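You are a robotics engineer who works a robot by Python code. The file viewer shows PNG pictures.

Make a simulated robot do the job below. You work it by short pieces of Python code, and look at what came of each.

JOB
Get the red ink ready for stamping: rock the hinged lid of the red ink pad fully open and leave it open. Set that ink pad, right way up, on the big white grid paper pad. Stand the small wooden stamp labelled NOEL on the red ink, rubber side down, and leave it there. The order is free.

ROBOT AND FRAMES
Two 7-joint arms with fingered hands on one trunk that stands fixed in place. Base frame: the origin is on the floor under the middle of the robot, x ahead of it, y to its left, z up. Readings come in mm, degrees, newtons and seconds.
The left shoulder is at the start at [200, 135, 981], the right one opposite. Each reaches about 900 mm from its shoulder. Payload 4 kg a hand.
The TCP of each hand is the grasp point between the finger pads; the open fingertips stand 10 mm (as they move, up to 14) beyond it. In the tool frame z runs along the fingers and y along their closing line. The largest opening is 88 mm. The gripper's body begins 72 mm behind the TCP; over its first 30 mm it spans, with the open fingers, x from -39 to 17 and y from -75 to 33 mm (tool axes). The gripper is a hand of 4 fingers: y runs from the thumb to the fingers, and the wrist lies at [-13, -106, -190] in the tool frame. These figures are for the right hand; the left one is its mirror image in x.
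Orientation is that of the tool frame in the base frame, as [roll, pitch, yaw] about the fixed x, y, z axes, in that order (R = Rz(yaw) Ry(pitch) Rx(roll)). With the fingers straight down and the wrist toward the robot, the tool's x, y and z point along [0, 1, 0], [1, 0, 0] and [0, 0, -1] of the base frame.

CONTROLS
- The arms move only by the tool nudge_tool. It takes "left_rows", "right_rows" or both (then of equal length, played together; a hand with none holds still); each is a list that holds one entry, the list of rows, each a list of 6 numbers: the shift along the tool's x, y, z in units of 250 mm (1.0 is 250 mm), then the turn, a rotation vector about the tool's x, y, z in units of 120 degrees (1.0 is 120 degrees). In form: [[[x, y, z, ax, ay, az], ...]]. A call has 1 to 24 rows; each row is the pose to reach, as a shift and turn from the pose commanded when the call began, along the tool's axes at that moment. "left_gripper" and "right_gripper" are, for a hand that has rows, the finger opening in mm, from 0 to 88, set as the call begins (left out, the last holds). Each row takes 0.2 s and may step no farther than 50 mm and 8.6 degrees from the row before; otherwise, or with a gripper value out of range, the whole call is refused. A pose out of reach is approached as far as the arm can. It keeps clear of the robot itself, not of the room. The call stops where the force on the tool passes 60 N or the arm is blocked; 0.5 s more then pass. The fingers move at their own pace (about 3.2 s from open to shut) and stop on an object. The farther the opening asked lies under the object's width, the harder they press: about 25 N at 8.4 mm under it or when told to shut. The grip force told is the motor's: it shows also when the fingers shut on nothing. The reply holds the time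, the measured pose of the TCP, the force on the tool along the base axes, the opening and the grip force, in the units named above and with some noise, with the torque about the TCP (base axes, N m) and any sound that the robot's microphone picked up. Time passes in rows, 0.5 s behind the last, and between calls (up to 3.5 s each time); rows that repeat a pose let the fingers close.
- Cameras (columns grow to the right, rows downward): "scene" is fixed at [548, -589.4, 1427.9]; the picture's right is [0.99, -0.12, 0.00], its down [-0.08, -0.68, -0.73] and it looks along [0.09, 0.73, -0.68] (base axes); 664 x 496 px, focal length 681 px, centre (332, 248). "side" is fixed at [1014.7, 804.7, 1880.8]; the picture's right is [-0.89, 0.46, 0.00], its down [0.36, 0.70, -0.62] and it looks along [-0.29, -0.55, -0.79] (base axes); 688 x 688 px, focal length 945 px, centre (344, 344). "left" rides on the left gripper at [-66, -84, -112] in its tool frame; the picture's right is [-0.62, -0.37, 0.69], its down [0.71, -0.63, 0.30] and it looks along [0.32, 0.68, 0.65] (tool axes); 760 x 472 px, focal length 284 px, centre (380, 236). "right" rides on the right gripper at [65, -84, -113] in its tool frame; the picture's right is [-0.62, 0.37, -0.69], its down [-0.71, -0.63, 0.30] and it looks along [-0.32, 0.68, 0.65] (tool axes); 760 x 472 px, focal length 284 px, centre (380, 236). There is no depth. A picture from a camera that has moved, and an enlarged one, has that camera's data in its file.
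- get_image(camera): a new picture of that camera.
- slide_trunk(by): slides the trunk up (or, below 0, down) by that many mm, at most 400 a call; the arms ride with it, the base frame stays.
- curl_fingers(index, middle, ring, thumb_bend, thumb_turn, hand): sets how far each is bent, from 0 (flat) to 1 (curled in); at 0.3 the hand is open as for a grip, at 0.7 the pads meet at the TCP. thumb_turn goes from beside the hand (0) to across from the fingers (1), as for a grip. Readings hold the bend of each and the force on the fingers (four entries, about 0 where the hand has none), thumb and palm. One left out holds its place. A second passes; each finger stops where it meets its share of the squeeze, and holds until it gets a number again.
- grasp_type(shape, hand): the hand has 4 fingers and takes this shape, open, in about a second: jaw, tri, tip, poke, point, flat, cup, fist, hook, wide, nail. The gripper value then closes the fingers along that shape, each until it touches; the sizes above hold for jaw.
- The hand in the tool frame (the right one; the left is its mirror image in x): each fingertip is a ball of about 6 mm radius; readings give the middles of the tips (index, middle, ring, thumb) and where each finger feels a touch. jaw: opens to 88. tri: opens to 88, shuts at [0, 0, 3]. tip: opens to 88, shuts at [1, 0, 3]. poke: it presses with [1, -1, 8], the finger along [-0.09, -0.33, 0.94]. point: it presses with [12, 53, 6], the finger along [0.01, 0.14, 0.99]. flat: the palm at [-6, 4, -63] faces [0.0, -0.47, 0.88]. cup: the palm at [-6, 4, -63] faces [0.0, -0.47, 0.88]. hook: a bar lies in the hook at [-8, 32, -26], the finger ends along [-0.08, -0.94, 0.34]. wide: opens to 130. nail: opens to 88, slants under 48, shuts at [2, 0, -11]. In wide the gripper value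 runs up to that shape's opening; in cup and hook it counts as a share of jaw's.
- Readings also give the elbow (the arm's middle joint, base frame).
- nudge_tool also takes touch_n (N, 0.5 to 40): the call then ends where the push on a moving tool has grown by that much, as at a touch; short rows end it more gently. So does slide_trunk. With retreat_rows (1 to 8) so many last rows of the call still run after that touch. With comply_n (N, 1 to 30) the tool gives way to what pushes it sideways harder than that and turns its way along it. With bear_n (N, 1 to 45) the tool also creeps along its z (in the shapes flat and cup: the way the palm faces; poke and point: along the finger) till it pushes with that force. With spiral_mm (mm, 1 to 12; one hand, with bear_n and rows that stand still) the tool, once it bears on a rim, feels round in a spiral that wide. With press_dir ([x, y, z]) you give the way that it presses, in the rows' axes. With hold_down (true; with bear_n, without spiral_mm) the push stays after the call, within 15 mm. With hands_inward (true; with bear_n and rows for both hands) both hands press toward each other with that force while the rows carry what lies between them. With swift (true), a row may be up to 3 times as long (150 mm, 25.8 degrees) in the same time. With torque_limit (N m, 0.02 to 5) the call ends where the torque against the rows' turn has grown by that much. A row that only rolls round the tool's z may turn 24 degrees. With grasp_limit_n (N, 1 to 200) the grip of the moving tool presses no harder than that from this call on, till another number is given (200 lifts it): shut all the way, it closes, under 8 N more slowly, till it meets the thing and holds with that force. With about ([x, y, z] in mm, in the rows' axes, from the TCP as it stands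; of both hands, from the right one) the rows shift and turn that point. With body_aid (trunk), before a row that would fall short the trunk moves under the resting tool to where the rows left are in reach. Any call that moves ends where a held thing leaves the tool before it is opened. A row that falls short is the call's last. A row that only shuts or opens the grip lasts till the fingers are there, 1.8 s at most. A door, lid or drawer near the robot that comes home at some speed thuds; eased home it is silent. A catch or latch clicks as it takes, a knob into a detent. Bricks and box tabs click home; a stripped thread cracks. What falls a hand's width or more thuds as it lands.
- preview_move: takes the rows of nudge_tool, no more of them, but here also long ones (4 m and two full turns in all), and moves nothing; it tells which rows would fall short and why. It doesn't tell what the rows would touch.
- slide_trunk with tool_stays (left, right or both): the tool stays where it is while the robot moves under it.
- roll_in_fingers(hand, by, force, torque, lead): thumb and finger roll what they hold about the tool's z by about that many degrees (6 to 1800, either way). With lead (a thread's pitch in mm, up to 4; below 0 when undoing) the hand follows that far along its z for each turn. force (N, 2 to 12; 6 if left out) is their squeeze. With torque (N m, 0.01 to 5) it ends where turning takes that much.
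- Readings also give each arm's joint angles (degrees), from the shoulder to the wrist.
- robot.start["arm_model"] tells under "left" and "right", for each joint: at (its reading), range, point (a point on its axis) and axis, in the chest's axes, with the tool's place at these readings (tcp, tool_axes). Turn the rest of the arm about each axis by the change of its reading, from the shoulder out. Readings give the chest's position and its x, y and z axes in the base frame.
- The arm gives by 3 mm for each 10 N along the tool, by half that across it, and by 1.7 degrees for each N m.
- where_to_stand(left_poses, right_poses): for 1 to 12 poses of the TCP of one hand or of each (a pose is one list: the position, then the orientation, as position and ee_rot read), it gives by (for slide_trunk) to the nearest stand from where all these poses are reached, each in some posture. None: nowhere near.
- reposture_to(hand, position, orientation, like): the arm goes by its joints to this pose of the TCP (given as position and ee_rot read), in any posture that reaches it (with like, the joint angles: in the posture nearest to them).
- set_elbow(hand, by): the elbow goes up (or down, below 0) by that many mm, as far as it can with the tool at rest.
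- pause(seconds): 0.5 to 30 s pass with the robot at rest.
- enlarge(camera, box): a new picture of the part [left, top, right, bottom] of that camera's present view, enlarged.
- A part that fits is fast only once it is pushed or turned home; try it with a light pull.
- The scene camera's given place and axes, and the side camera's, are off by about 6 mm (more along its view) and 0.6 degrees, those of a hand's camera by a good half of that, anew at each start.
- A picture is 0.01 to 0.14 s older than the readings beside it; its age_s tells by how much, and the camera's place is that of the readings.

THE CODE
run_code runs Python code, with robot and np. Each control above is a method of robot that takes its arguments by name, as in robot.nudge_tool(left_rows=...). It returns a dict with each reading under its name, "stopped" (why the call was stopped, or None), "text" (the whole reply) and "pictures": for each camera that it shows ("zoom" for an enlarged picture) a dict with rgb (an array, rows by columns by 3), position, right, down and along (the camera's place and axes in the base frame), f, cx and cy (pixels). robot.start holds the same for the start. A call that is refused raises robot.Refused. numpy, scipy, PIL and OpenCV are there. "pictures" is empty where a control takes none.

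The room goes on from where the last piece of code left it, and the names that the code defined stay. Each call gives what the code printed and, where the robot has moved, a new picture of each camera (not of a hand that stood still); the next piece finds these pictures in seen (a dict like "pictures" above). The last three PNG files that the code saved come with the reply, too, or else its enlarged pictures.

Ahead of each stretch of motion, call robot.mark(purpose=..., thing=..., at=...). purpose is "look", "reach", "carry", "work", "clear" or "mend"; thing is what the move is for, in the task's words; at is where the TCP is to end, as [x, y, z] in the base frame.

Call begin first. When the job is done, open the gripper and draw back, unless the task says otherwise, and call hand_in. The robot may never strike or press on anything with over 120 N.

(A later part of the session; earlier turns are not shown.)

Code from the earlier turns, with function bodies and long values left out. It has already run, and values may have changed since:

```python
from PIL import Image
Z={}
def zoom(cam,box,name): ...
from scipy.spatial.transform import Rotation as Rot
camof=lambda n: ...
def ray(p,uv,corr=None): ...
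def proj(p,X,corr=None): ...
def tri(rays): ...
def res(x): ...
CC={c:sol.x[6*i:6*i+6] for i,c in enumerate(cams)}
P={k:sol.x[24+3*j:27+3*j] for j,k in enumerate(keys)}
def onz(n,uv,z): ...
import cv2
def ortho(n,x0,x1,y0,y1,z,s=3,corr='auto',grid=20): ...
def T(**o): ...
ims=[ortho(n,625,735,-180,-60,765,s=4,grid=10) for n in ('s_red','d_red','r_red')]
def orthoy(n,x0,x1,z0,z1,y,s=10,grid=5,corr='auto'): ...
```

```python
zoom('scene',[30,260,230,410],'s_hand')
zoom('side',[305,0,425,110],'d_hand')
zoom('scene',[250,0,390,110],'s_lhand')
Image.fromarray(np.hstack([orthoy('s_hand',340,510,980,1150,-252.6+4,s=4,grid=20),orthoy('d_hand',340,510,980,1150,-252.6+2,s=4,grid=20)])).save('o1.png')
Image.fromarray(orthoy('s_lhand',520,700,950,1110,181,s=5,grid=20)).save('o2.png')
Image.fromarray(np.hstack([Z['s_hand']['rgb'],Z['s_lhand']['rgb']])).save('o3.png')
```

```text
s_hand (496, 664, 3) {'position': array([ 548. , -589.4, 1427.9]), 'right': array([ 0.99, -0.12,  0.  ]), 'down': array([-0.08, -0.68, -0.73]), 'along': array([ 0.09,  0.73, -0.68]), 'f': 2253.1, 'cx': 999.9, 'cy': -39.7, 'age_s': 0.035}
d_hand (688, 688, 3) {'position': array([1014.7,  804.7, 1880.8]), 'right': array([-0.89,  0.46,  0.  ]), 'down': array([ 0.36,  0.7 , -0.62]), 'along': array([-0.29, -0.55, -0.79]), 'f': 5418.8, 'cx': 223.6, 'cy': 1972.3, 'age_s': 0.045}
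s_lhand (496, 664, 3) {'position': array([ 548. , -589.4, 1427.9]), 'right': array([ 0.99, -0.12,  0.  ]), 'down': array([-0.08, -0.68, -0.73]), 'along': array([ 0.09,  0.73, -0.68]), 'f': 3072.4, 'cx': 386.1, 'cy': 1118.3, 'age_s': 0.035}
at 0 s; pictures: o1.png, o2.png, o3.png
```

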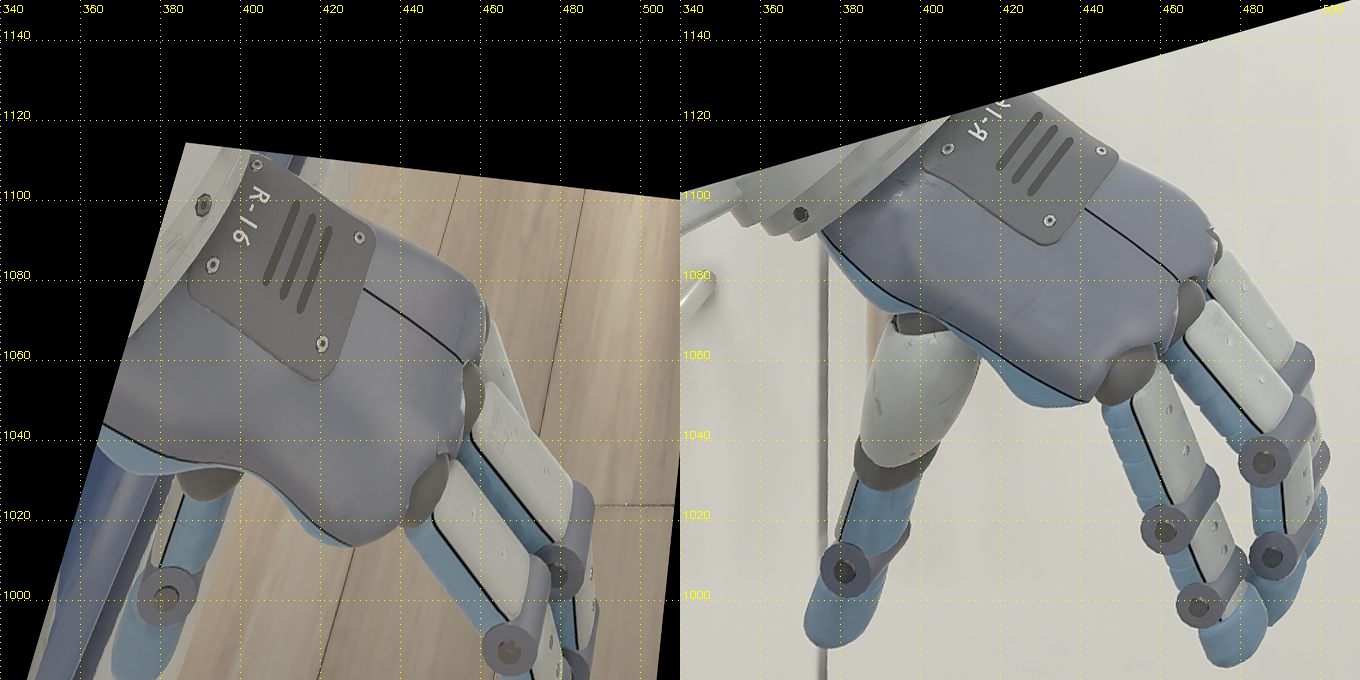

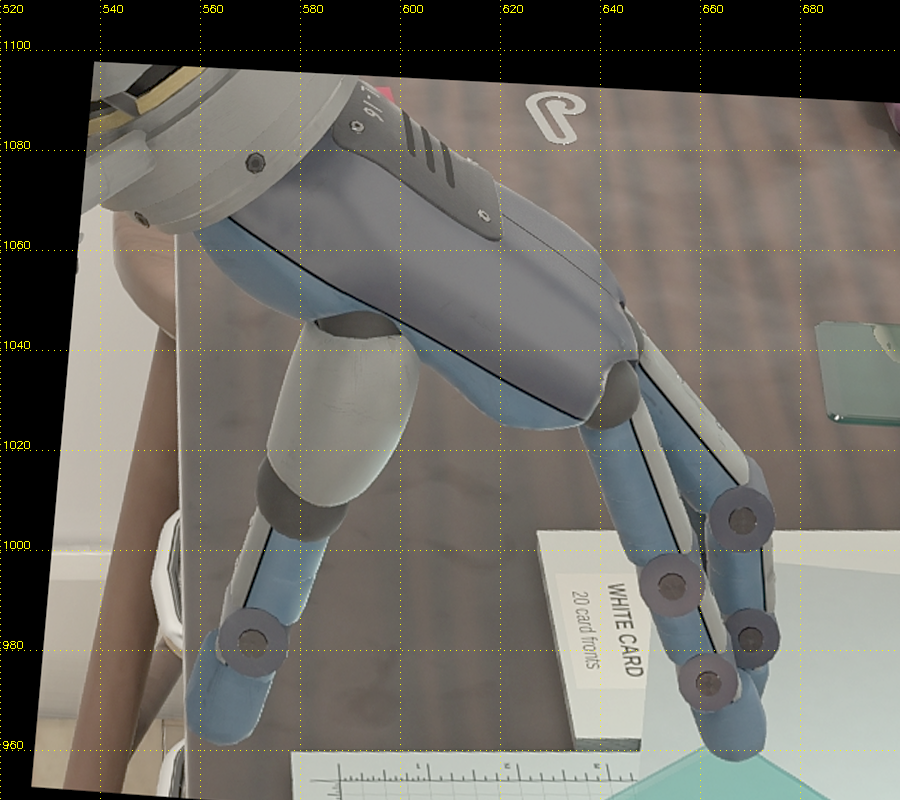

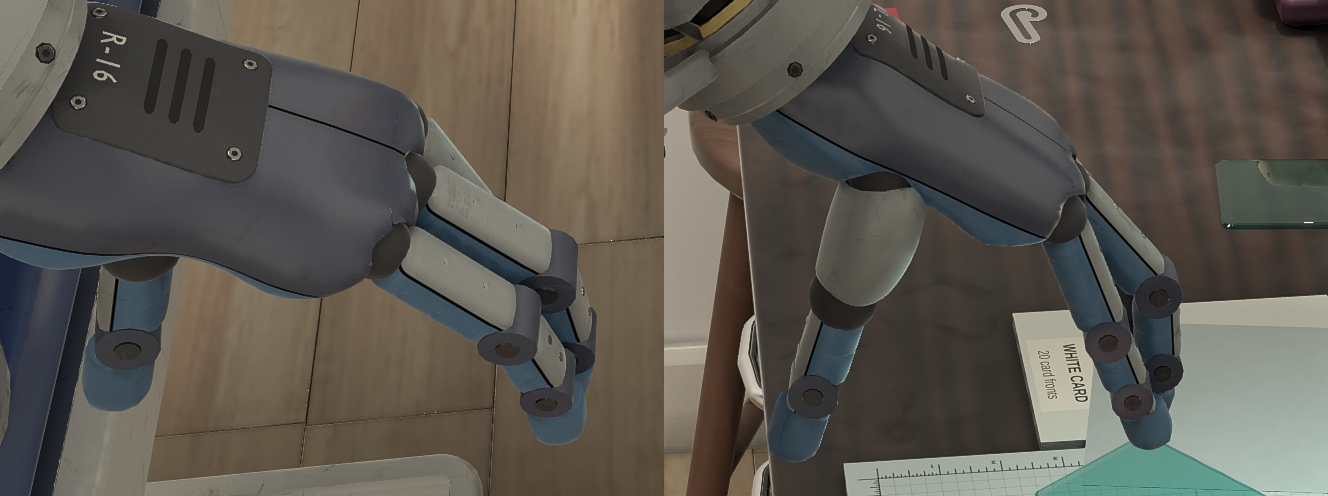

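```python
from scipy.spatial.transform import Slerp
from scipy.interpolate import CubicSpline, PchipInterpolator
R0=Rot.from_matrix(np.array([[0,1,0],[1,0,0],[0,0,-1]],float).T)
def rot(r,h='left'): return Rot.from_euler('xyz',r[h+'_ee_rot'],degrees=True)
def tips(r,h='left'): return np.array(r[h+'_position'])+rot(r,h).apply(np.array(r[h+'_fingertips']))
def show(r,h='left'):
    print('stopped',r['stopped'],'t',r['clock'])
    for k in r:
        if k.startswith(h) or 'sound' in k: print(' ',k,r[k])
    print('  tips',tips(r,h).round(1).tolist())
CMD={'left':[np.array([615.6,182.8,968.8]),R0],'right':[np.array([430.7,-252.0,997.3]),R0]}
def mkrows(h,poses):
    p0,r0=CMD[h]
    return [[list(map(float,np.r_[r0.inv().apply(np.array(p)-p0)/250,np.degrees((r0.inv()*r).as_rotvec())/120])) for p,r in poses]]
def play(poses,h='left',**kw):
    global last
    r=robot.nudge_tool(**{h+'_rows':mkrows(h,poses)},**kw)
    if r['stopped'] is None: CMD[h]=[np.array(poses[-1][0],float),poses[-1][1]]
    else: CMD[h]=[np.array(r[h+'_position']),rot(r,h)]
    last=r
    return r
def bez(ctrl,R1,n,h='left',ease=True):
    pts=np.array([CMD[h][0]]+[np.array(c,float) for c in ctrl])
    from math import comb
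    m=len(pts)-1; u=np.linspace(0,1,400)
    B=sum(comb(m,i)*(u**i*(1-u)**(m-i))[:,None]*pts[i] for i in range(m+1))
    s=np.r_[0,np.cumsum(np.linalg.norm(np.diff(B,axis=0),axis=1))]+u*1e-9
    t=np.arange(1,n+1)/n
    e=0.3*t+0.7*(3*t*t-2*t**3) if ease else t
    e=np.clip(e,0,1)
    sl=Slerp([0,1],Rot.concatenate([CMD[h][1],R1]))
    return [(np.array([np.interp(x*s[-1],s,B[:,k]) for k in range(3)]),sl(x)) for x in e]
print(robot.preview_move(left_rows=mkrows('left',[([660,-143,830],R0),([660,-143,758],R0),([660,-143,810],R0),([705,116,810],R0),([705,116,764],R0),([860,11,850],R0),([860,11,765],R0)]))['text'])
robot.mark(purpose='reach',thing='red ink pad',at=[661,-143,759])
r=robot.curl_fingers(index=0.15,middle=0.15,ring=0.15,thumb_bend=0.52,hand='left'); show(r)
zoom('scene',[255,0,395,110],'s_lhand2')
Image.fromarray(orthoy('s_lhand2',540,720,950,1110,181,s=5,grid=20)).save('o2.png')
```

```text
every row is in reach
left fingertips at the last pose, as now bent (base frame): [[908.0, 5.0, 764.0], [909.0, 19.0, 763.0], [909.0, 33.0, 766.0], [809.0, 10.0, 765.0]]
stopped None t 1.9
  left_position [614.4, 182.5, 970.1]
  left_ee_rot [-179.8, -0.1, 90.2]
  left_ft_force [-0.3, 0.6, -0.8]
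  left_mean force [-0.07, 0.13, -0.06]
  left_ft_torque [0.04, 0.02, -0.03]
  left_gripper_width 79.7
  left_gripper_force 0.0
  left_shape fingers
  left_bend [0.14, 0.15, 0.15, 0.39, 1.0]
  left_finger forces [0.0, 0.0, 0.0, 0.0, 0.1, 0.0]
  left_fingertips [[-6.3, 66.9, -6.7], [9.0, 71.1, -2.7], [25.1, 67.8, -7.1], [-2.6, -26.6, 3.2]]
  left_joint angles [2.7, 1.6, -8.4, 129.0, 28.0, 14.6, -36.0]
  left_elbow [246.4, 142.6, 1341.0]
  tips [[681.3, 176.4, 976.6], [685.5, 191.7, 972.6], [682.1, 207.8, 977.0], [587.8, 179.8, 967.0]]
s_lhand2 (496, 664, 3) {'position': array([ 548. , -589.4, 1427.9]), 'right': array([ 0.99, -0.12,  0.  ]), 'down': array([-0.08, -0.68, -0.73]), 'along': array([ 0.09,  0.73, -0.68]), 'f': 3072.4, 'cx': 363.6, 'cy': 1118.3, 'age_s': 0.035}
at 2 s; pictures: scene, left, side, s_lhand2.png, o2.png
```

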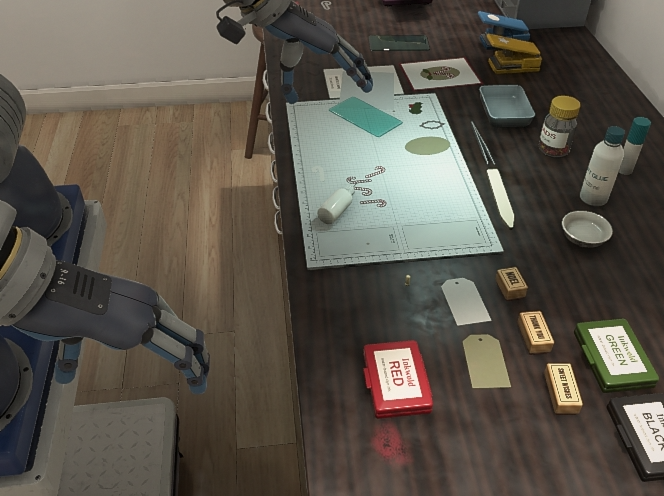

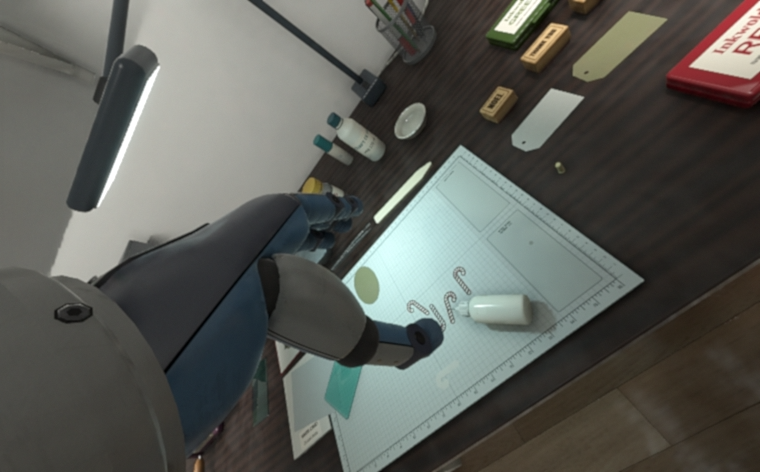

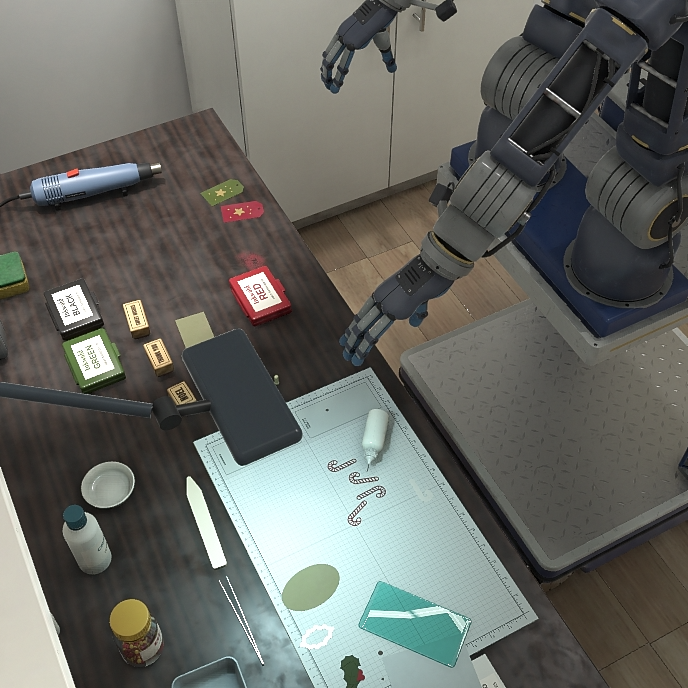

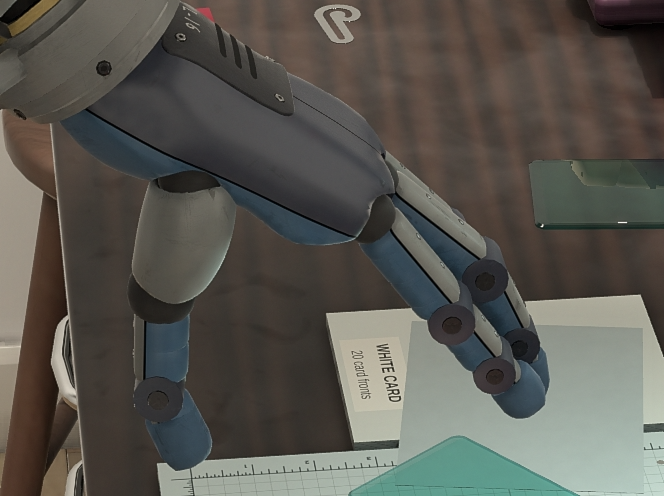

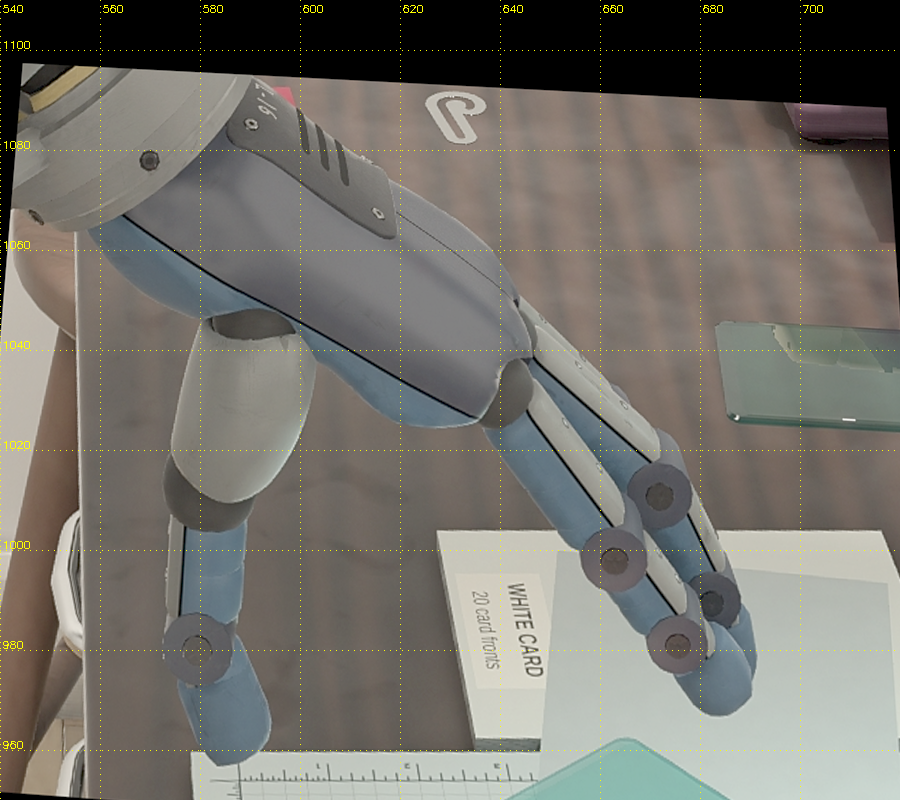

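```python
CMD['left']=[np.array([615.4,182.7,969.0]),Rot.from_euler('xyz',[-179.9,-0.05,90.1],degrees=True)]
robot.mark(purpose='reach',thing='red ink pad',at=[664,-142.5,759])
r=play(bez([[664,-142.5,915],[664,-142.5,790]],R0,14),grasp_limit_n=10); show(r)
zoom('left',[340,150,620,420],'l_h1')
zoom('scene',[320,290,470,430],'s_h1')
zoom('right',[200,60,350,200],'r_h1')
```

```text
stopped None t 5.2
  left_position [664.0, -143.2, 791.0]
  left_ee_rot [-179.8, -0.1, 90.2]
  left_ft_force [-0.6, 0.3, 0.2]
  left_ft_torque [0.0, 0.01, 0.01]
  left_gripper_width 87.2
  left_gripper_force 0.0
  left_shape fingers
  left_bend [0.14, 0.15, 0.15, 0.35, 1.0]
  left_finger forces [0.0, 0.1, 0.1, 0.1, 0.1, 0.0]
  left_fingertips [[-6.3, 66.9, -6.7], [9.0, 71.1, -2.7], [25.1, 67.8, -7.1], [-7.7, -35.2, 2.7]]
  left_joint angles [-63.1, 44.0, -34.7, 111.4, -28.9, 1.6, 71.3]
  left_elbow [345.9, -97.2, 1220.5]
  left joints allow a turn about the tool's z of [250.0, -30.0]
  tips [[730.9, -149.3, 797.5], [735.1, -134.0, 793.5], [731.7, -117.9, 797.9], [628.8, -151.0, 788.4]]
l_h1 (472, 760, 3) {'position': array([ 580.3, -211. ,  905. ]), 'right': array([-0.37, -0.62, -0.69]), 'down': array([-0.63,  0.71, -0.3 ]), 'along': array([ 0.68,  0.32, -0.66]), 'f': 495.8, 'cx': 205.2, 'cy': 150.3, 'age_s': 0.036}
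s_h1 (496, 664, 3) {'position': array([ 548. , -589.4, 1427.9]), 'right': array([ 0.99, -0.12,  0.  ]), 'down': array([-0.08, -0.68, -0.73]), 'along': array([ 0.09,  0.73, -0.68]), 'f': 2414.0, 'cx': 108.8, 'cy': -148.8, 'age_s': 0.027}
r_h1 (472, 760, 3) {'position': array([ 346.7, -188.4, 1110.7]), 'right': array([ 0.37, -0.62,  0.69]), 'down': array([-0.63, -0.71, -0.3 ]), 'along': array([ 0.68, -0.32, -0.66]), 'f': 956.2, 'cx': 734.0, 'cy': 593.4, 'age_s': 0.036}
at 5 s; pictures: scene, left, side, l_h1.png, s_h1.png, r_h1.png
```

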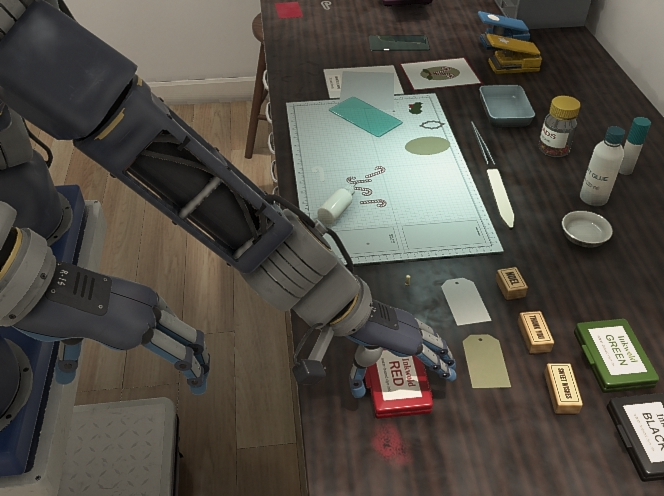

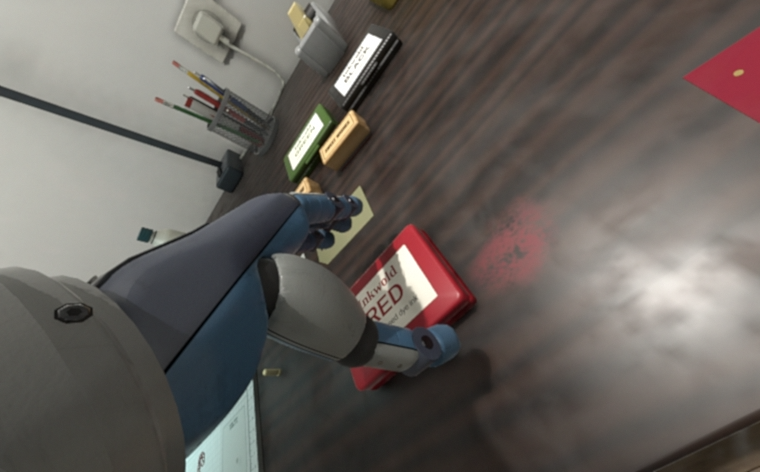

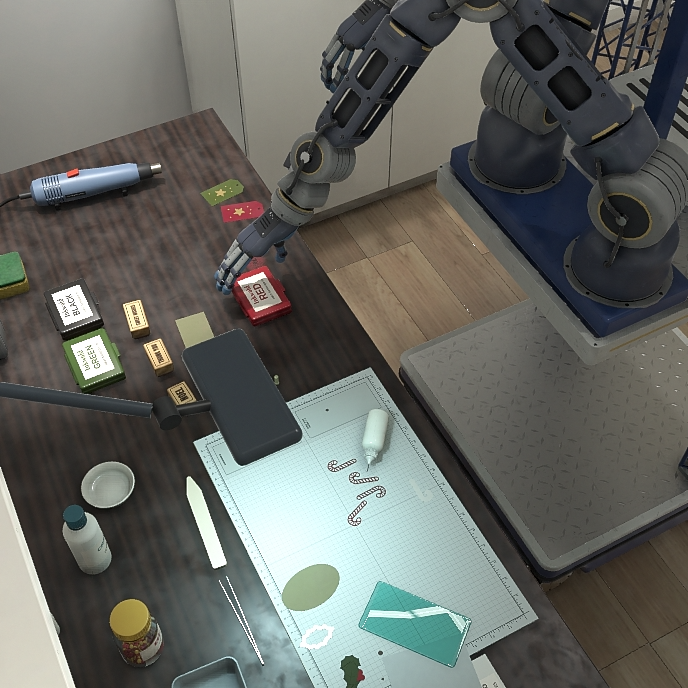

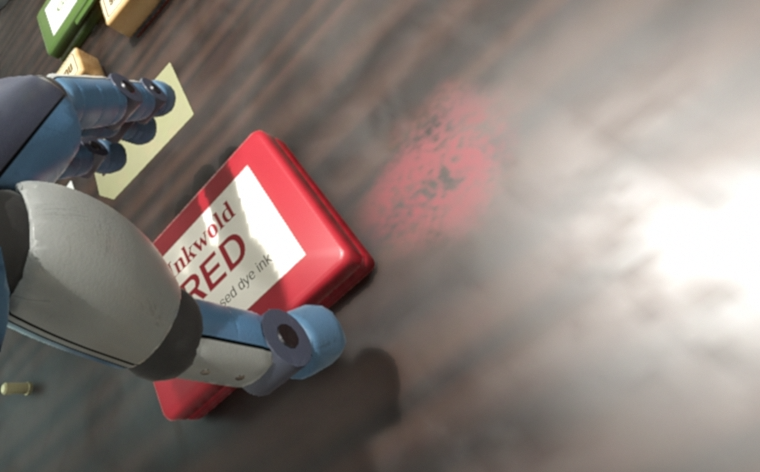

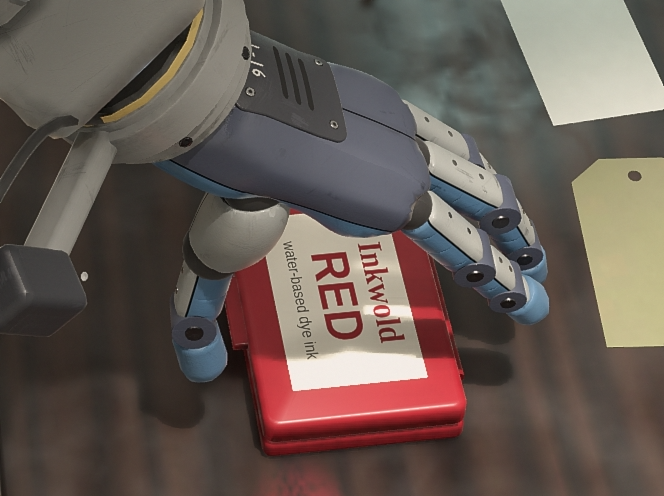

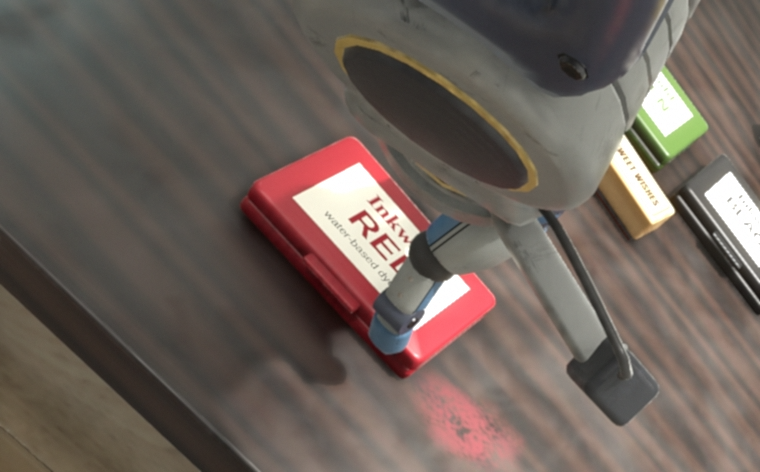

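```python
r=robot.get_image(camera='left'); print(r['text']); print(list(r.keys()))
print(last['text'])
for k,uv in (('C',(247,164)),('D',(306,255))):
    print(k,proj(Z['l_h1'],P[k],CC['left']),uv,onz('l_h1',uv,767.5),P[k])
print(onz('l_h1',(170,62),748.8),P['gt1'],onz('l_h1',(193,114),748.8),P['gt2'])
print('thumb joint',T(l_h1=(288,336),s_h1=(194,333),r_h1=(412,323)))
print('thumb tip',T(l_h1=(320,341),s_h1=(205,362),r_h1=(389,337)))
print('index dip',T(l_h1=(155,88),s_h1=(507,302)))
tp=tips(last)
for n in ('l_h1','s_h1','r_h1'): print(n,proj(Z[n],tp,CC[camof(n)]))
```

```text
taken
['stopped', 'text', 'taken', 'pictures']
clock: 5.2
left_position: [664.0, -143.2, 791.0]
left_ee_rot: [-179.8, -0.1, 90.2]
left_ft_force: [-0.6, 0.3, 0.2]
left_ft_torque: [0.0, 0.01, 0.01]
left_gripper_width: 87.2
left_gripper_force: 0.0
left_shape: fingers
left_bend: [0.14, 0.15, 0.15, 0.35, 1.0]
left_finger forces: [0.0, 0.1, 0.1, 0.1, 0.1, 0.0]
left_fingertips: [[-6.3, 66.9, -6.7], [9.0, 71.1, -2.7], [25.1, 67.8, -7.1], [-7.7, -35.2, 2.7]]
left_joint angles: [-63.1, 44.0, -34.7, 111.4, -28.9, 1.6, 71.3]
left_elbow: [345.9, -97.2, 1220.5]
right_position: [431.1, -253.0, 997.5]
right_ee_rot: [-179.9, 0.0, 89.9]
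right_ft_force: [0.0, 0.2, 0.4]
right_ft_torque: [0.01, 0.0, -0.03]
right_gripper_width: 87.7
right_gripper_force: 0.0
right_shape: jaw
right_bend: [0.3, 0.3, 0.3, 0.3, 0.97]
right_finger forces: [0.0, 0.0, 0.0, 0.0, 0.0, 0.0]
right_fingertips: [[4.5, 48.5, 2.3], [-9.2, 49.7, 2.4], [-23.4, 49.6, -0.3], [0.4, -49.3, 0.6]]
right_joint angles: [-16.0, -36.3, -39.9, 145.6, -15.6, 29.5, -13.7]
right_elbow: [21.8, -208.5, 1284.4]
left joints allow a turn about the tool's z of: [250.0, -30.0]
trunk travel left (down, up): [-436.0, 334.0]
chest position: [201.3, 0.7, 978.8]
chest axes: [[1.0, 0.0, -0.001], [0.0, 1.0, 0.0004], [0.001, -0.0004, 1.0]]
C [246.97 166.13] (247, 164) [ 702.55 -155.06  767.5 ] [ 701.82 -154.55  767.5 ]
D [304.88 255.49] (306, 255) [ 657.38 -154.9   767.5 ] [ 657.61 -154.41  767.36]
[ 814.56 -142.2   748.8 ] [ 814.13 -141.39  748.98] [ 769.09 -137.64  748.8 ] [ 768.55 -137.51  748.74]
thumb joint (array([ 624.49, -155.49,  805.76]), [0.4, 0.2, 0.2])
thumb tip (array([ 628.1 , -152.15,  785.11]), [1.0, 0.7, 0.4])
index dip (array([ 722.32, -158.15,  809.29]), [0.2, 0.2])
l_h1 [[157.41 104.96]
 [139.65 130.47]
 [110.83 160.25]
 [306.6  336.59]]
s_h1 [[522.62 299.81]
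 [522.22 267.35]
 [501.92 220.45]
 [204.69 352.94]]
r_h1 [[528.64 222.48]
 [506.22 196.96]
 [483.28 164.69]
 [390.76 330.54]]
at 5 s; pictures: none, as the robot has not moved
```

```python
robot.mark(purpose='reach',thing='red ink pad',at=[664.5,-140.5,759])
ps=[([664.5,-142.5+2*min(1,(i+1)/4),z],R0) for i,z in enumerate([785,780,775,770,766,763.5,762,761,760,759,758,757,756,755])]
ps.append(([664.5,-140.5,756.2],R0))
r=play(ps,touch_n=2.0,retreat_rows=1); show(r)
zoom('left',[340,180,560,400],'l_h2')
zoom('scene',[335,325,465,430],'s_h2')
zoom('right',[220,85,330,185],'r_h2')
```

```text
stopped None t 8.7
  left_position [663.6, -142.2, 757.0]
  left_ee_rot [-179.7, -0.1, 90.2]
  left_ft_force [-0.5, 0.4, 0.7]
  left_ft_torque [0.0, 0.02, 0.0]
  left_gripper_width 100.7
  left_gripper_force 0.1
  left_shape fingers
  left_bend [0.14, 0.15, 0.15, 0.33, 1.0]
  left_finger forces [0.1, 0.0, 0.1, 0.0, 0.3, 0.0]
  left_fingertips [[-6.3, 66.9, -6.7], [9.0, 71.1, -2.7], [25.1, 67.8, -7.1], [-6.0, -47.8, 1.0]]
  left_joint angles [-64.0, 49.4, -36.2, 111.5, -26.7, -3.1, 72.2]
  left_elbow [349.5, -119.7, 1193.3]
  left joints allow a turn about the tool's z of [250.0, -10.0]
  tips [[730.6, -148.3, 763.3], [734.7, -133.0, 759.3], [731.3, -116.9, 763.8], [615.8, -148.4, 756.2]]
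l_h2 (472, 760, 3) {'position': array([ 579. , -207.2,  870.6]), 'right': array([-0.37, -0.62, -0.69]), 'down': array([-0.63,  0.71, -0.3 ]), 'along': array([ 0.68,  0.33, -0.66]), 'f': 608.5, 'cx': 229.8, 'cy': 120.1, 'age_s': 0.035}
s_h2 (496, 664, 3) {'position': array([ 548. , -589.4, 1427.9]), 'right': array([ 0.99, -0.12,  0.  ]), 'down': array([-0.08, -0.68, -0.73]), 'along': array([ 0.09,  0.73, -0.68]), 'f': 3218.7, 'cx': 10.8, 'cy': -363.7, 'age_s': 0.027}
r_h2 (472, 760, 3) {'position': array([ 346.7, -188.4, 1110.7]), 'right': array([ 0.37, -0.62,  0.69]), 'down': array([-0.63, -0.71, -0.3 ]), 'along': array([ 0.68, -0.32, -0.66]), 'f': 1338.6, 'cx': 875.6, 'cy': 712.7, 'age_s': 0.035}
at 9 s; pictures: scene, left, side, l_h2.png, s_h2.png, r_h2.png
```

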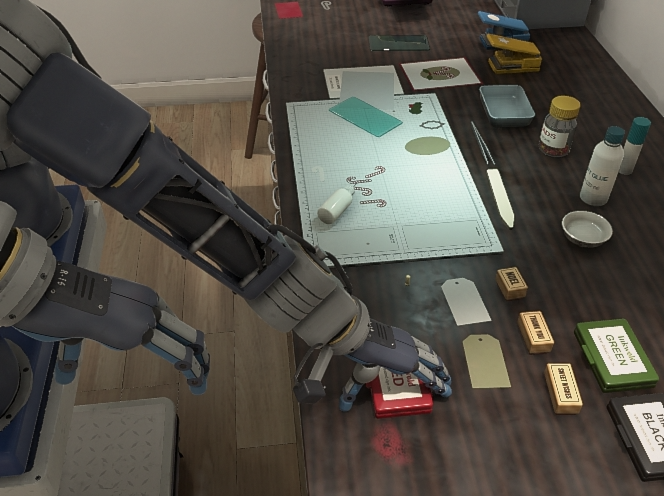

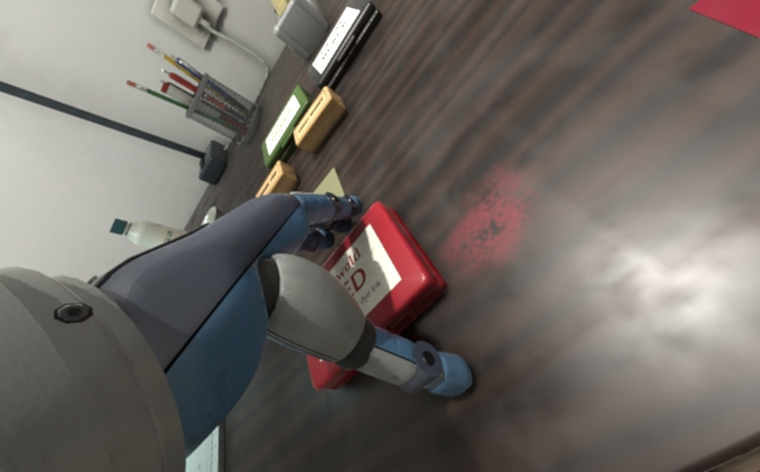

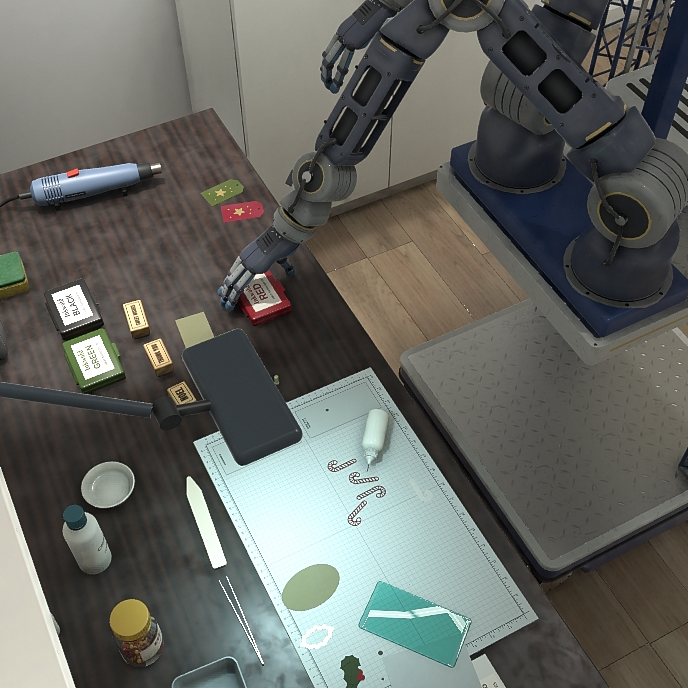

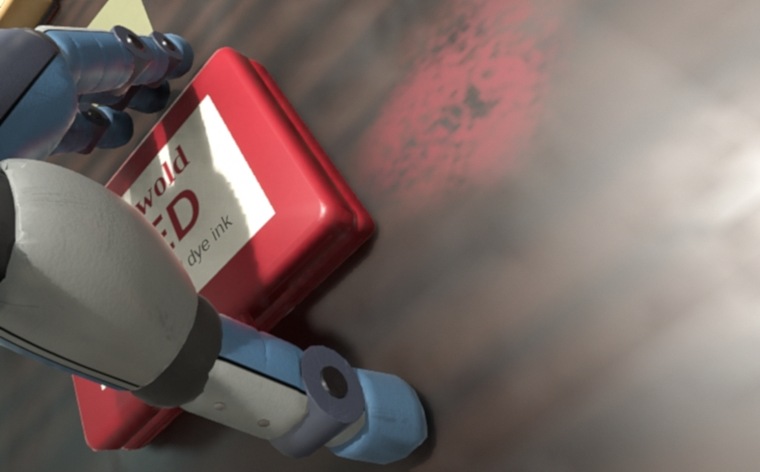

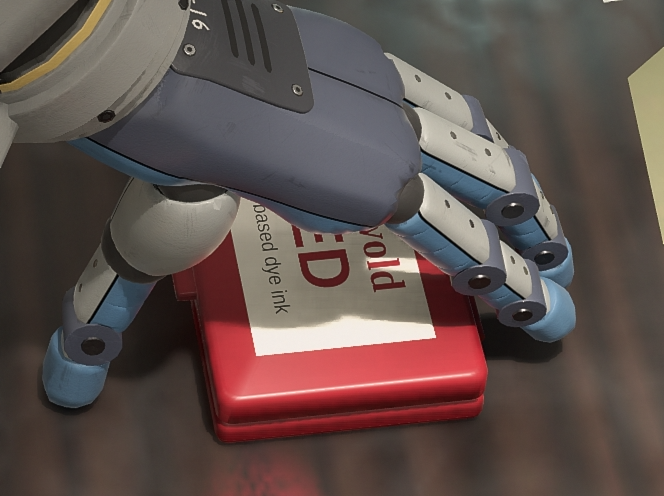

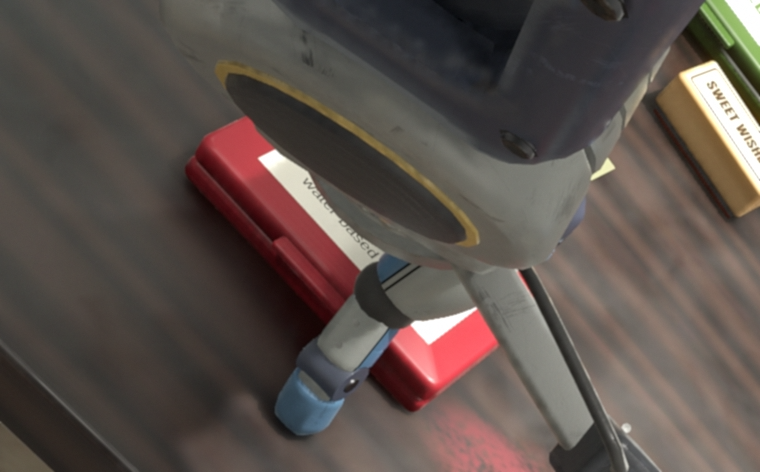

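```python
print('thumb joint',T(l_h2=(334,382),s_h2=(92,346),r_h2=(351,386)))
r=play([([664.8,-140.2,757.8],R0),([665,-140,759.2],R0)]); show(r)
zoom('scene',[335,325,465,430],'s_h3')
```

```text
thumb joint (array([ 617.5 , -151.22,  774.29]), [0.5, 0.4, 0.2])
stopped None t 9.4
  left_position [664.6, -140.6, 760.9]
  left_ee_rot [-179.8, -0.1, 90.2]
  left_ft_force [-0.1, 0.2, -0.1]
  left_ft_torque [0.0, -0.03, 0.01]
  left_gripper_width 101.9
  left_gripper_force 0.1
  left_shape fingers
  left_bend [0.14, 0.15, 0.15, 0.33, 0.99]
  left_finger forces [0.0, 0.0, 0.1, 0.1, 0.0, 0.1]
  left_fingertips [[-6.3, 66.9, -6.7], [9.0, 71.1, -2.7], [25.1, 67.8, -7.1], [-7.2, -48.7, 0.7]]
  left_joint angles [-63.9, 48.9, -36.1, 111.5, -26.8, -2.8, 72.0]
  left_elbow [347.9, -115.8, 1196.7]
  left joints allow a turn about the tool's z of [250.0, -10.0]
  tips [[731.5, -146.7, 767.4], [735.7, -131.4, 763.4], [732.3, -115.3, 767.8], [615.9, -148.0, 760.4]]
s_h3 (496, 664, 3) {'position': array([ 548. , -589.4, 1427.9]), 'right': array([ 0.99, -0.12,  0.  ]), 'down': array([-0.08, -0.68, -0.73]), 'along': array([ 0.09,  0.73, -0.68]), 'f': 3218.7, 'cx': 10.8, 'cy': -363.7, 'age_s': 0.043}
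at 9 s; pictures: scene, left, side, s_h3.png
```

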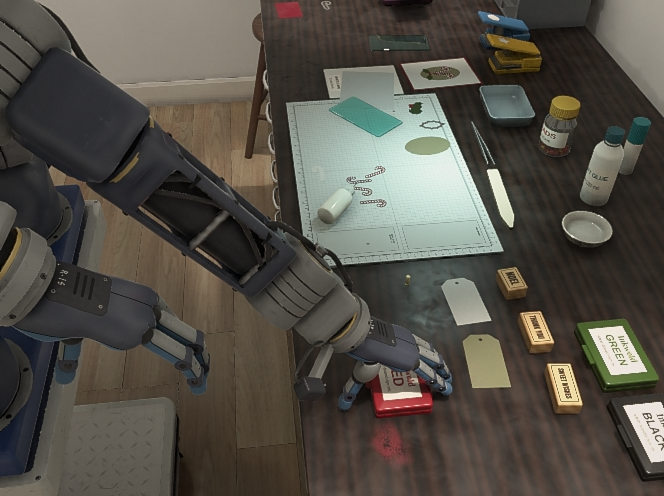

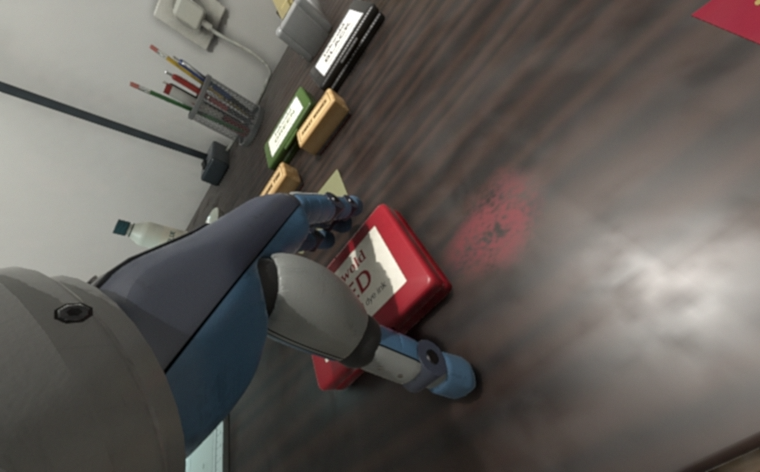

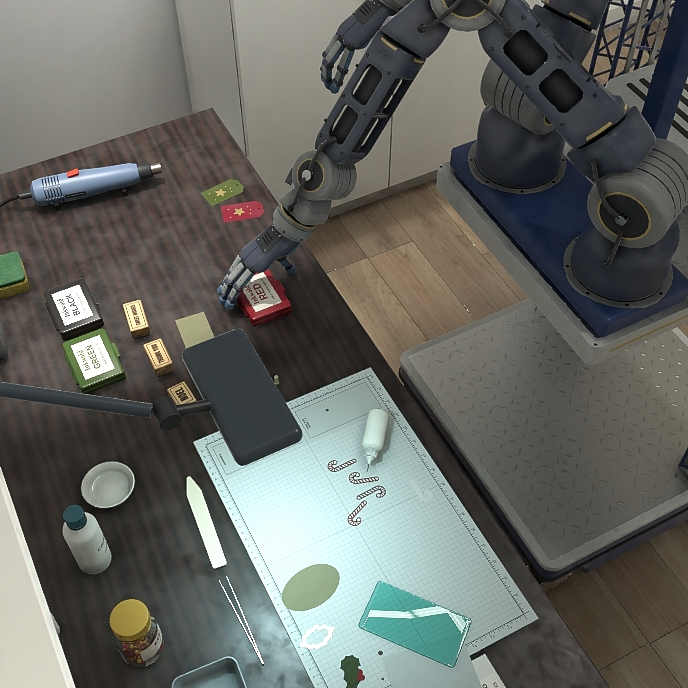

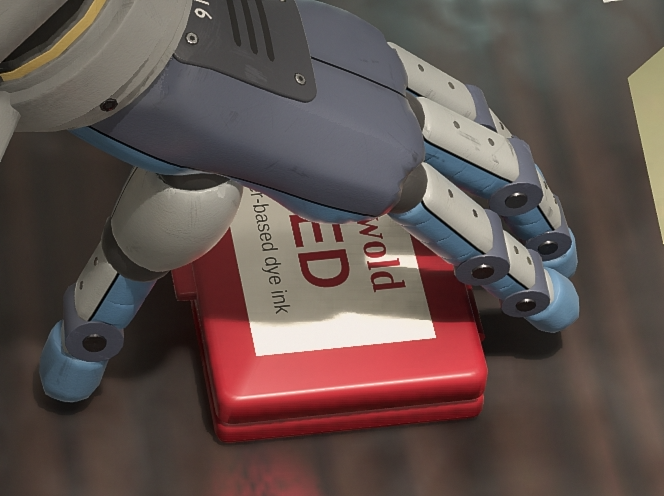

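```python
r=robot.curl_fingers(index=0.18,middle=0.2,ring=0.18,thumb_bend=0.5,thumb_turn=0.97,hand='left'); show(r)
zoom('left',[340,180,560,400],'l_h2')
zoom('scene',[335,325,465,430],'s_h2')
zoom('right',[220,85,330,185],'r_h2')
```

```text
stopped None t 10.6
  left_position [664.7, -140.6, 760.9]
  left_ee_rot [-179.8, -0.1, 90.2]
  left_ft_force [-0.4, -0.2, -0.3]
  left_mean force [0.18, 0.07, -0.12]
  left_ft_torque [-0.02, 0.0, 0.01]
  left_gripper_width 95.5
  left_gripper_force 0.0
  left_shape fingers
  left_bend [0.17, 0.2, 0.17, 0.33, 1.0]
  left_finger forces [0.0, 0.0, 0.0, 0.1, 0.0, 0.1]
  left_fingertips [[-6.7, 64.1, -5.0], [9.0, 64.0, 0.0], [25.3, 64.7, -5.6], [-2.1, -46.3, 2.7]]
  left_joint angles [-63.8, 48.9, -36.1, 111.5, -26.8, -2.8, 72.0]
  left_elbow [347.9, -115.8, 1196.7]
  tips [[728.8, -147.1, 765.7], [728.7, -131.4, 760.7], [729.3, -115.1, 766.3], [618.4, -142.9, 758.4]]
l_h2 (472, 760, 3) {'position': array([ 579.5, -206. ,  874.8]), 'right': array([-0.37, -0.62, -0.69]), 'down': array([-0.63,  0.72, -0.3 ]), 'along': array([ 0.68,  0.32, -0.66]), 'f': 608.5, 'cx': 229.8, 'cy': 120.1, 'age_s': 0.052}
s_h2 (496, 664, 3) {'position': array([ 548. , -589.4, 1427.9]), 'right': array([ 0.99, -0.12,  0.  ]), 'down': array([-0.08, -0.68, -0.73]), 'along': array([ 0.09,  0.73, -0.68]), 'f': 3218.7, 'cx': 10.8, 'cy': -363.7, 'age_s': 0.043}
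r_h2 (472, 760, 3) {'position': array([ 346.7, -188.4, 1110.7]), 'right': array([ 0.37, -0.62,  0.69]), 'down': array([-0.63, -0.71, -0.3 ]), 'along': array([ 0.68, -0.32, -0.66]), 'f': 1338.6, 'cx': 875.6, 'cy': 712.7, 'age_s': 0.018}
at 11 s; pictures: scene, left, side, l_h2.png, s_h2.png, r_h2.png
```

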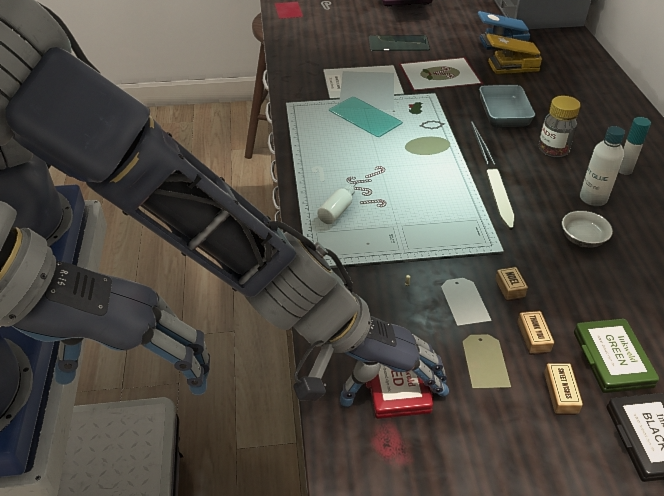

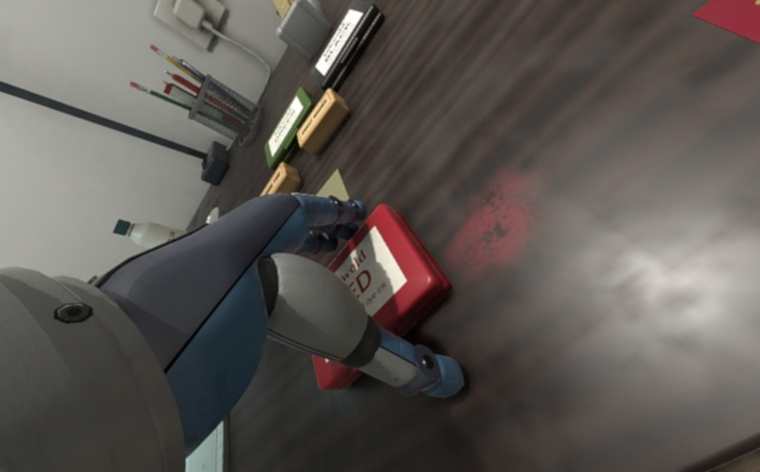

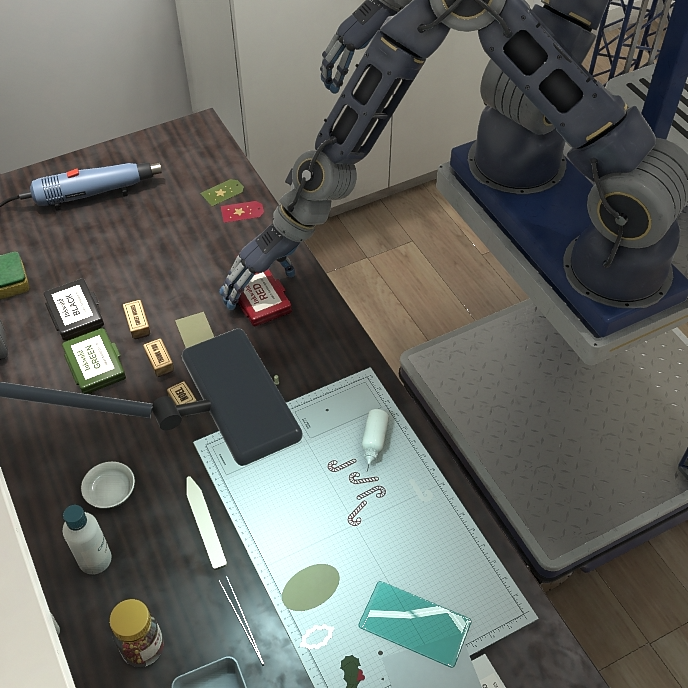

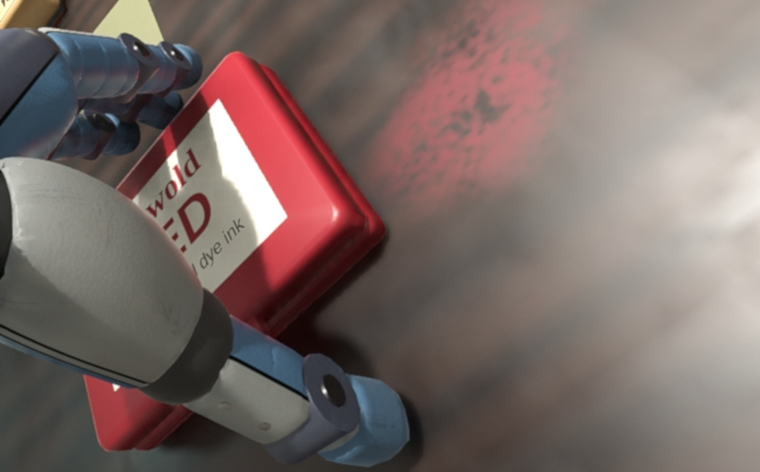

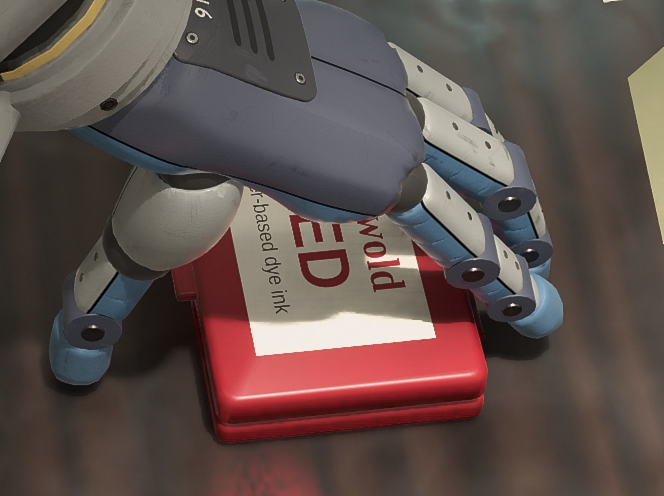

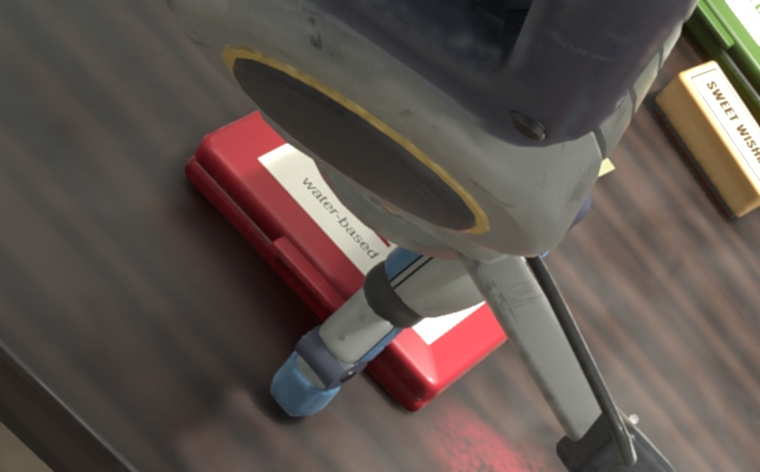

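```python
print(r['text'][-600:])
r=play([([666,-141,758.4],R0)],grasp_limit_n=200); show(r)
if r['left_fingertips'][3][1]<-38:
    r=robot.curl_fingers(thumb_bend=0.5,thumb_turn=1.0,hand='left'); show(r)
zoom('left',[340,180,560,400],'l_h2')
zoom('scene',[335,325,465,430],'s_h2')
```

```text
0.5, 0.9]
right_mean force: [-0.03, 0.11, 0.11]
right_ft_torque: [0.0, -0.02, 0.0]
right_gripper_width: 87.7
right_gripper_force: 0.1
right_shape: jaw
right_bend: [0.3, 0.3, 0.3, 0.3, 0.97]
right_finger forces: [0.0, 0.1, 0.1, 0.0, 0.0, 0.0]
right_fingertips: [[4.5, 48.5, 2.3], [-9.2, 49.7, 2.4], [-23.4, 49.6, -0.3], [0.4, -49.3, 0.6]]
right_joint angles: [-16.0, -36.3, -39.9, 145.6, -15.6, 29.5, -13.7]
right_elbow: [20.6, -210.9, 1287.7]
trunk travel left (down, up): [-436.0, 334.0]
chest position: [201.3, 0.6, 978.8]
chest axes: [[1.0, 0.0, -0.001], [0.0, 1.0, 0.0005], [0.001, -0.0005, 1.0]]
stopped None t 11.2
  left_position [665.7, -142.1, 759.4]
  left_ee_rot [-179.8, -0.1, 90.2]
  left_ft_force [0.4, 0.7, -0.4]
  left_ft_torque [0.01, 0.01, 0.0]
  left_gripper_width 86.1
  left_gripper_force 0.1
  left_shape fingers
  left_bend [0.2, 0.2, 0.17, 0.33, 1.0]
  left_finger forces [0.0, 0.0, 0.1, 0.0, 0.0, 0.1]
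  left_fingertips [[-6.1, 60.5, -3.2], [9.0, 64.0, 0.0], [25.3, 64.7, -5.6], [-3.1, -40.2, 2.6]]
  left_joint angles [-63.6, 49.1, -36.0, 111.2, -26.8, -2.7, 72.0]
  left_elbow [352.5, -116.9, 1193.0]
  left joints allow a turn about the tool's z of [250.0, -10.0]
  tips [[726.2, -148.0, 762.4], [729.7, -132.9, 759.2], [730.3, -116.6, 764.8], [625.5, -145.3, 756.9]]
stopped None t 12.5
  left_position [665.7, -142.1, 759.5]
  left_ee_rot [-179.8, -0.1, 90.2]
  left_ft_force [-0.5, 0.8, 0.2]
  left_mean force [-0.15, -0.09, 0.04]
  left_ft_torque [0.01, 0.01, -0.01]
  left_gripper_width 82.4
  left_gripper_force 0.0
  left_shape fingers
  left_bend [0.2, 0.2, 0.17, 0.33, 1.0]
  left_finger forces [0.0, 0.0, 0.1, 0.1, 0.0, 0.0]
  left_fingertips [[-6.1, 60.5, -3.2], [9.0, 64.0, 0.0], [25.3, 64.7, -5.6], [0.8, -37.6, 3.5]]
  left_joint angles [-63.6, 49.0, -35.9, 111.2, -26.8, -2.7, 72.0]
  left_elbow [352.5, -116.9, 1193.0]
  tips [[726.2, -148.0, 762.5], [729.7, -132.9, 759.3], [730.3, -116.6, 764.9], [628.1, -141.4, 756.1]]
l_h2 (472, 760, 3) {'position': array([ 580.9, -206.7,  873.9]), 'right': array([-0.37, -0.62, -0.69]), 'down': array([-0.63,  0.71, -0.3 ]), 'along': array([ 0.68,  0.32, -0.66]), 'f': 608.5, 'cx': 229.8, 'cy': 120.1, 'age_s': 0.035}
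s_h2 (496, 664, 3) {'position': array([ 548. , -589.4, 1427.9]), 'right': array([ 0.99, -0.12,  0.  ]), 'down': array([-0.08, -0.68, -0.73]), 'along': array([ 0.09,  0.73, -0.68]), 'f': 3218.7, 'cx': 10.8, 'cy': -363.7, 'age_s': 0.026}
at 12 s; pictures: scene, left, side, l_h2.png, s_h2.png
```

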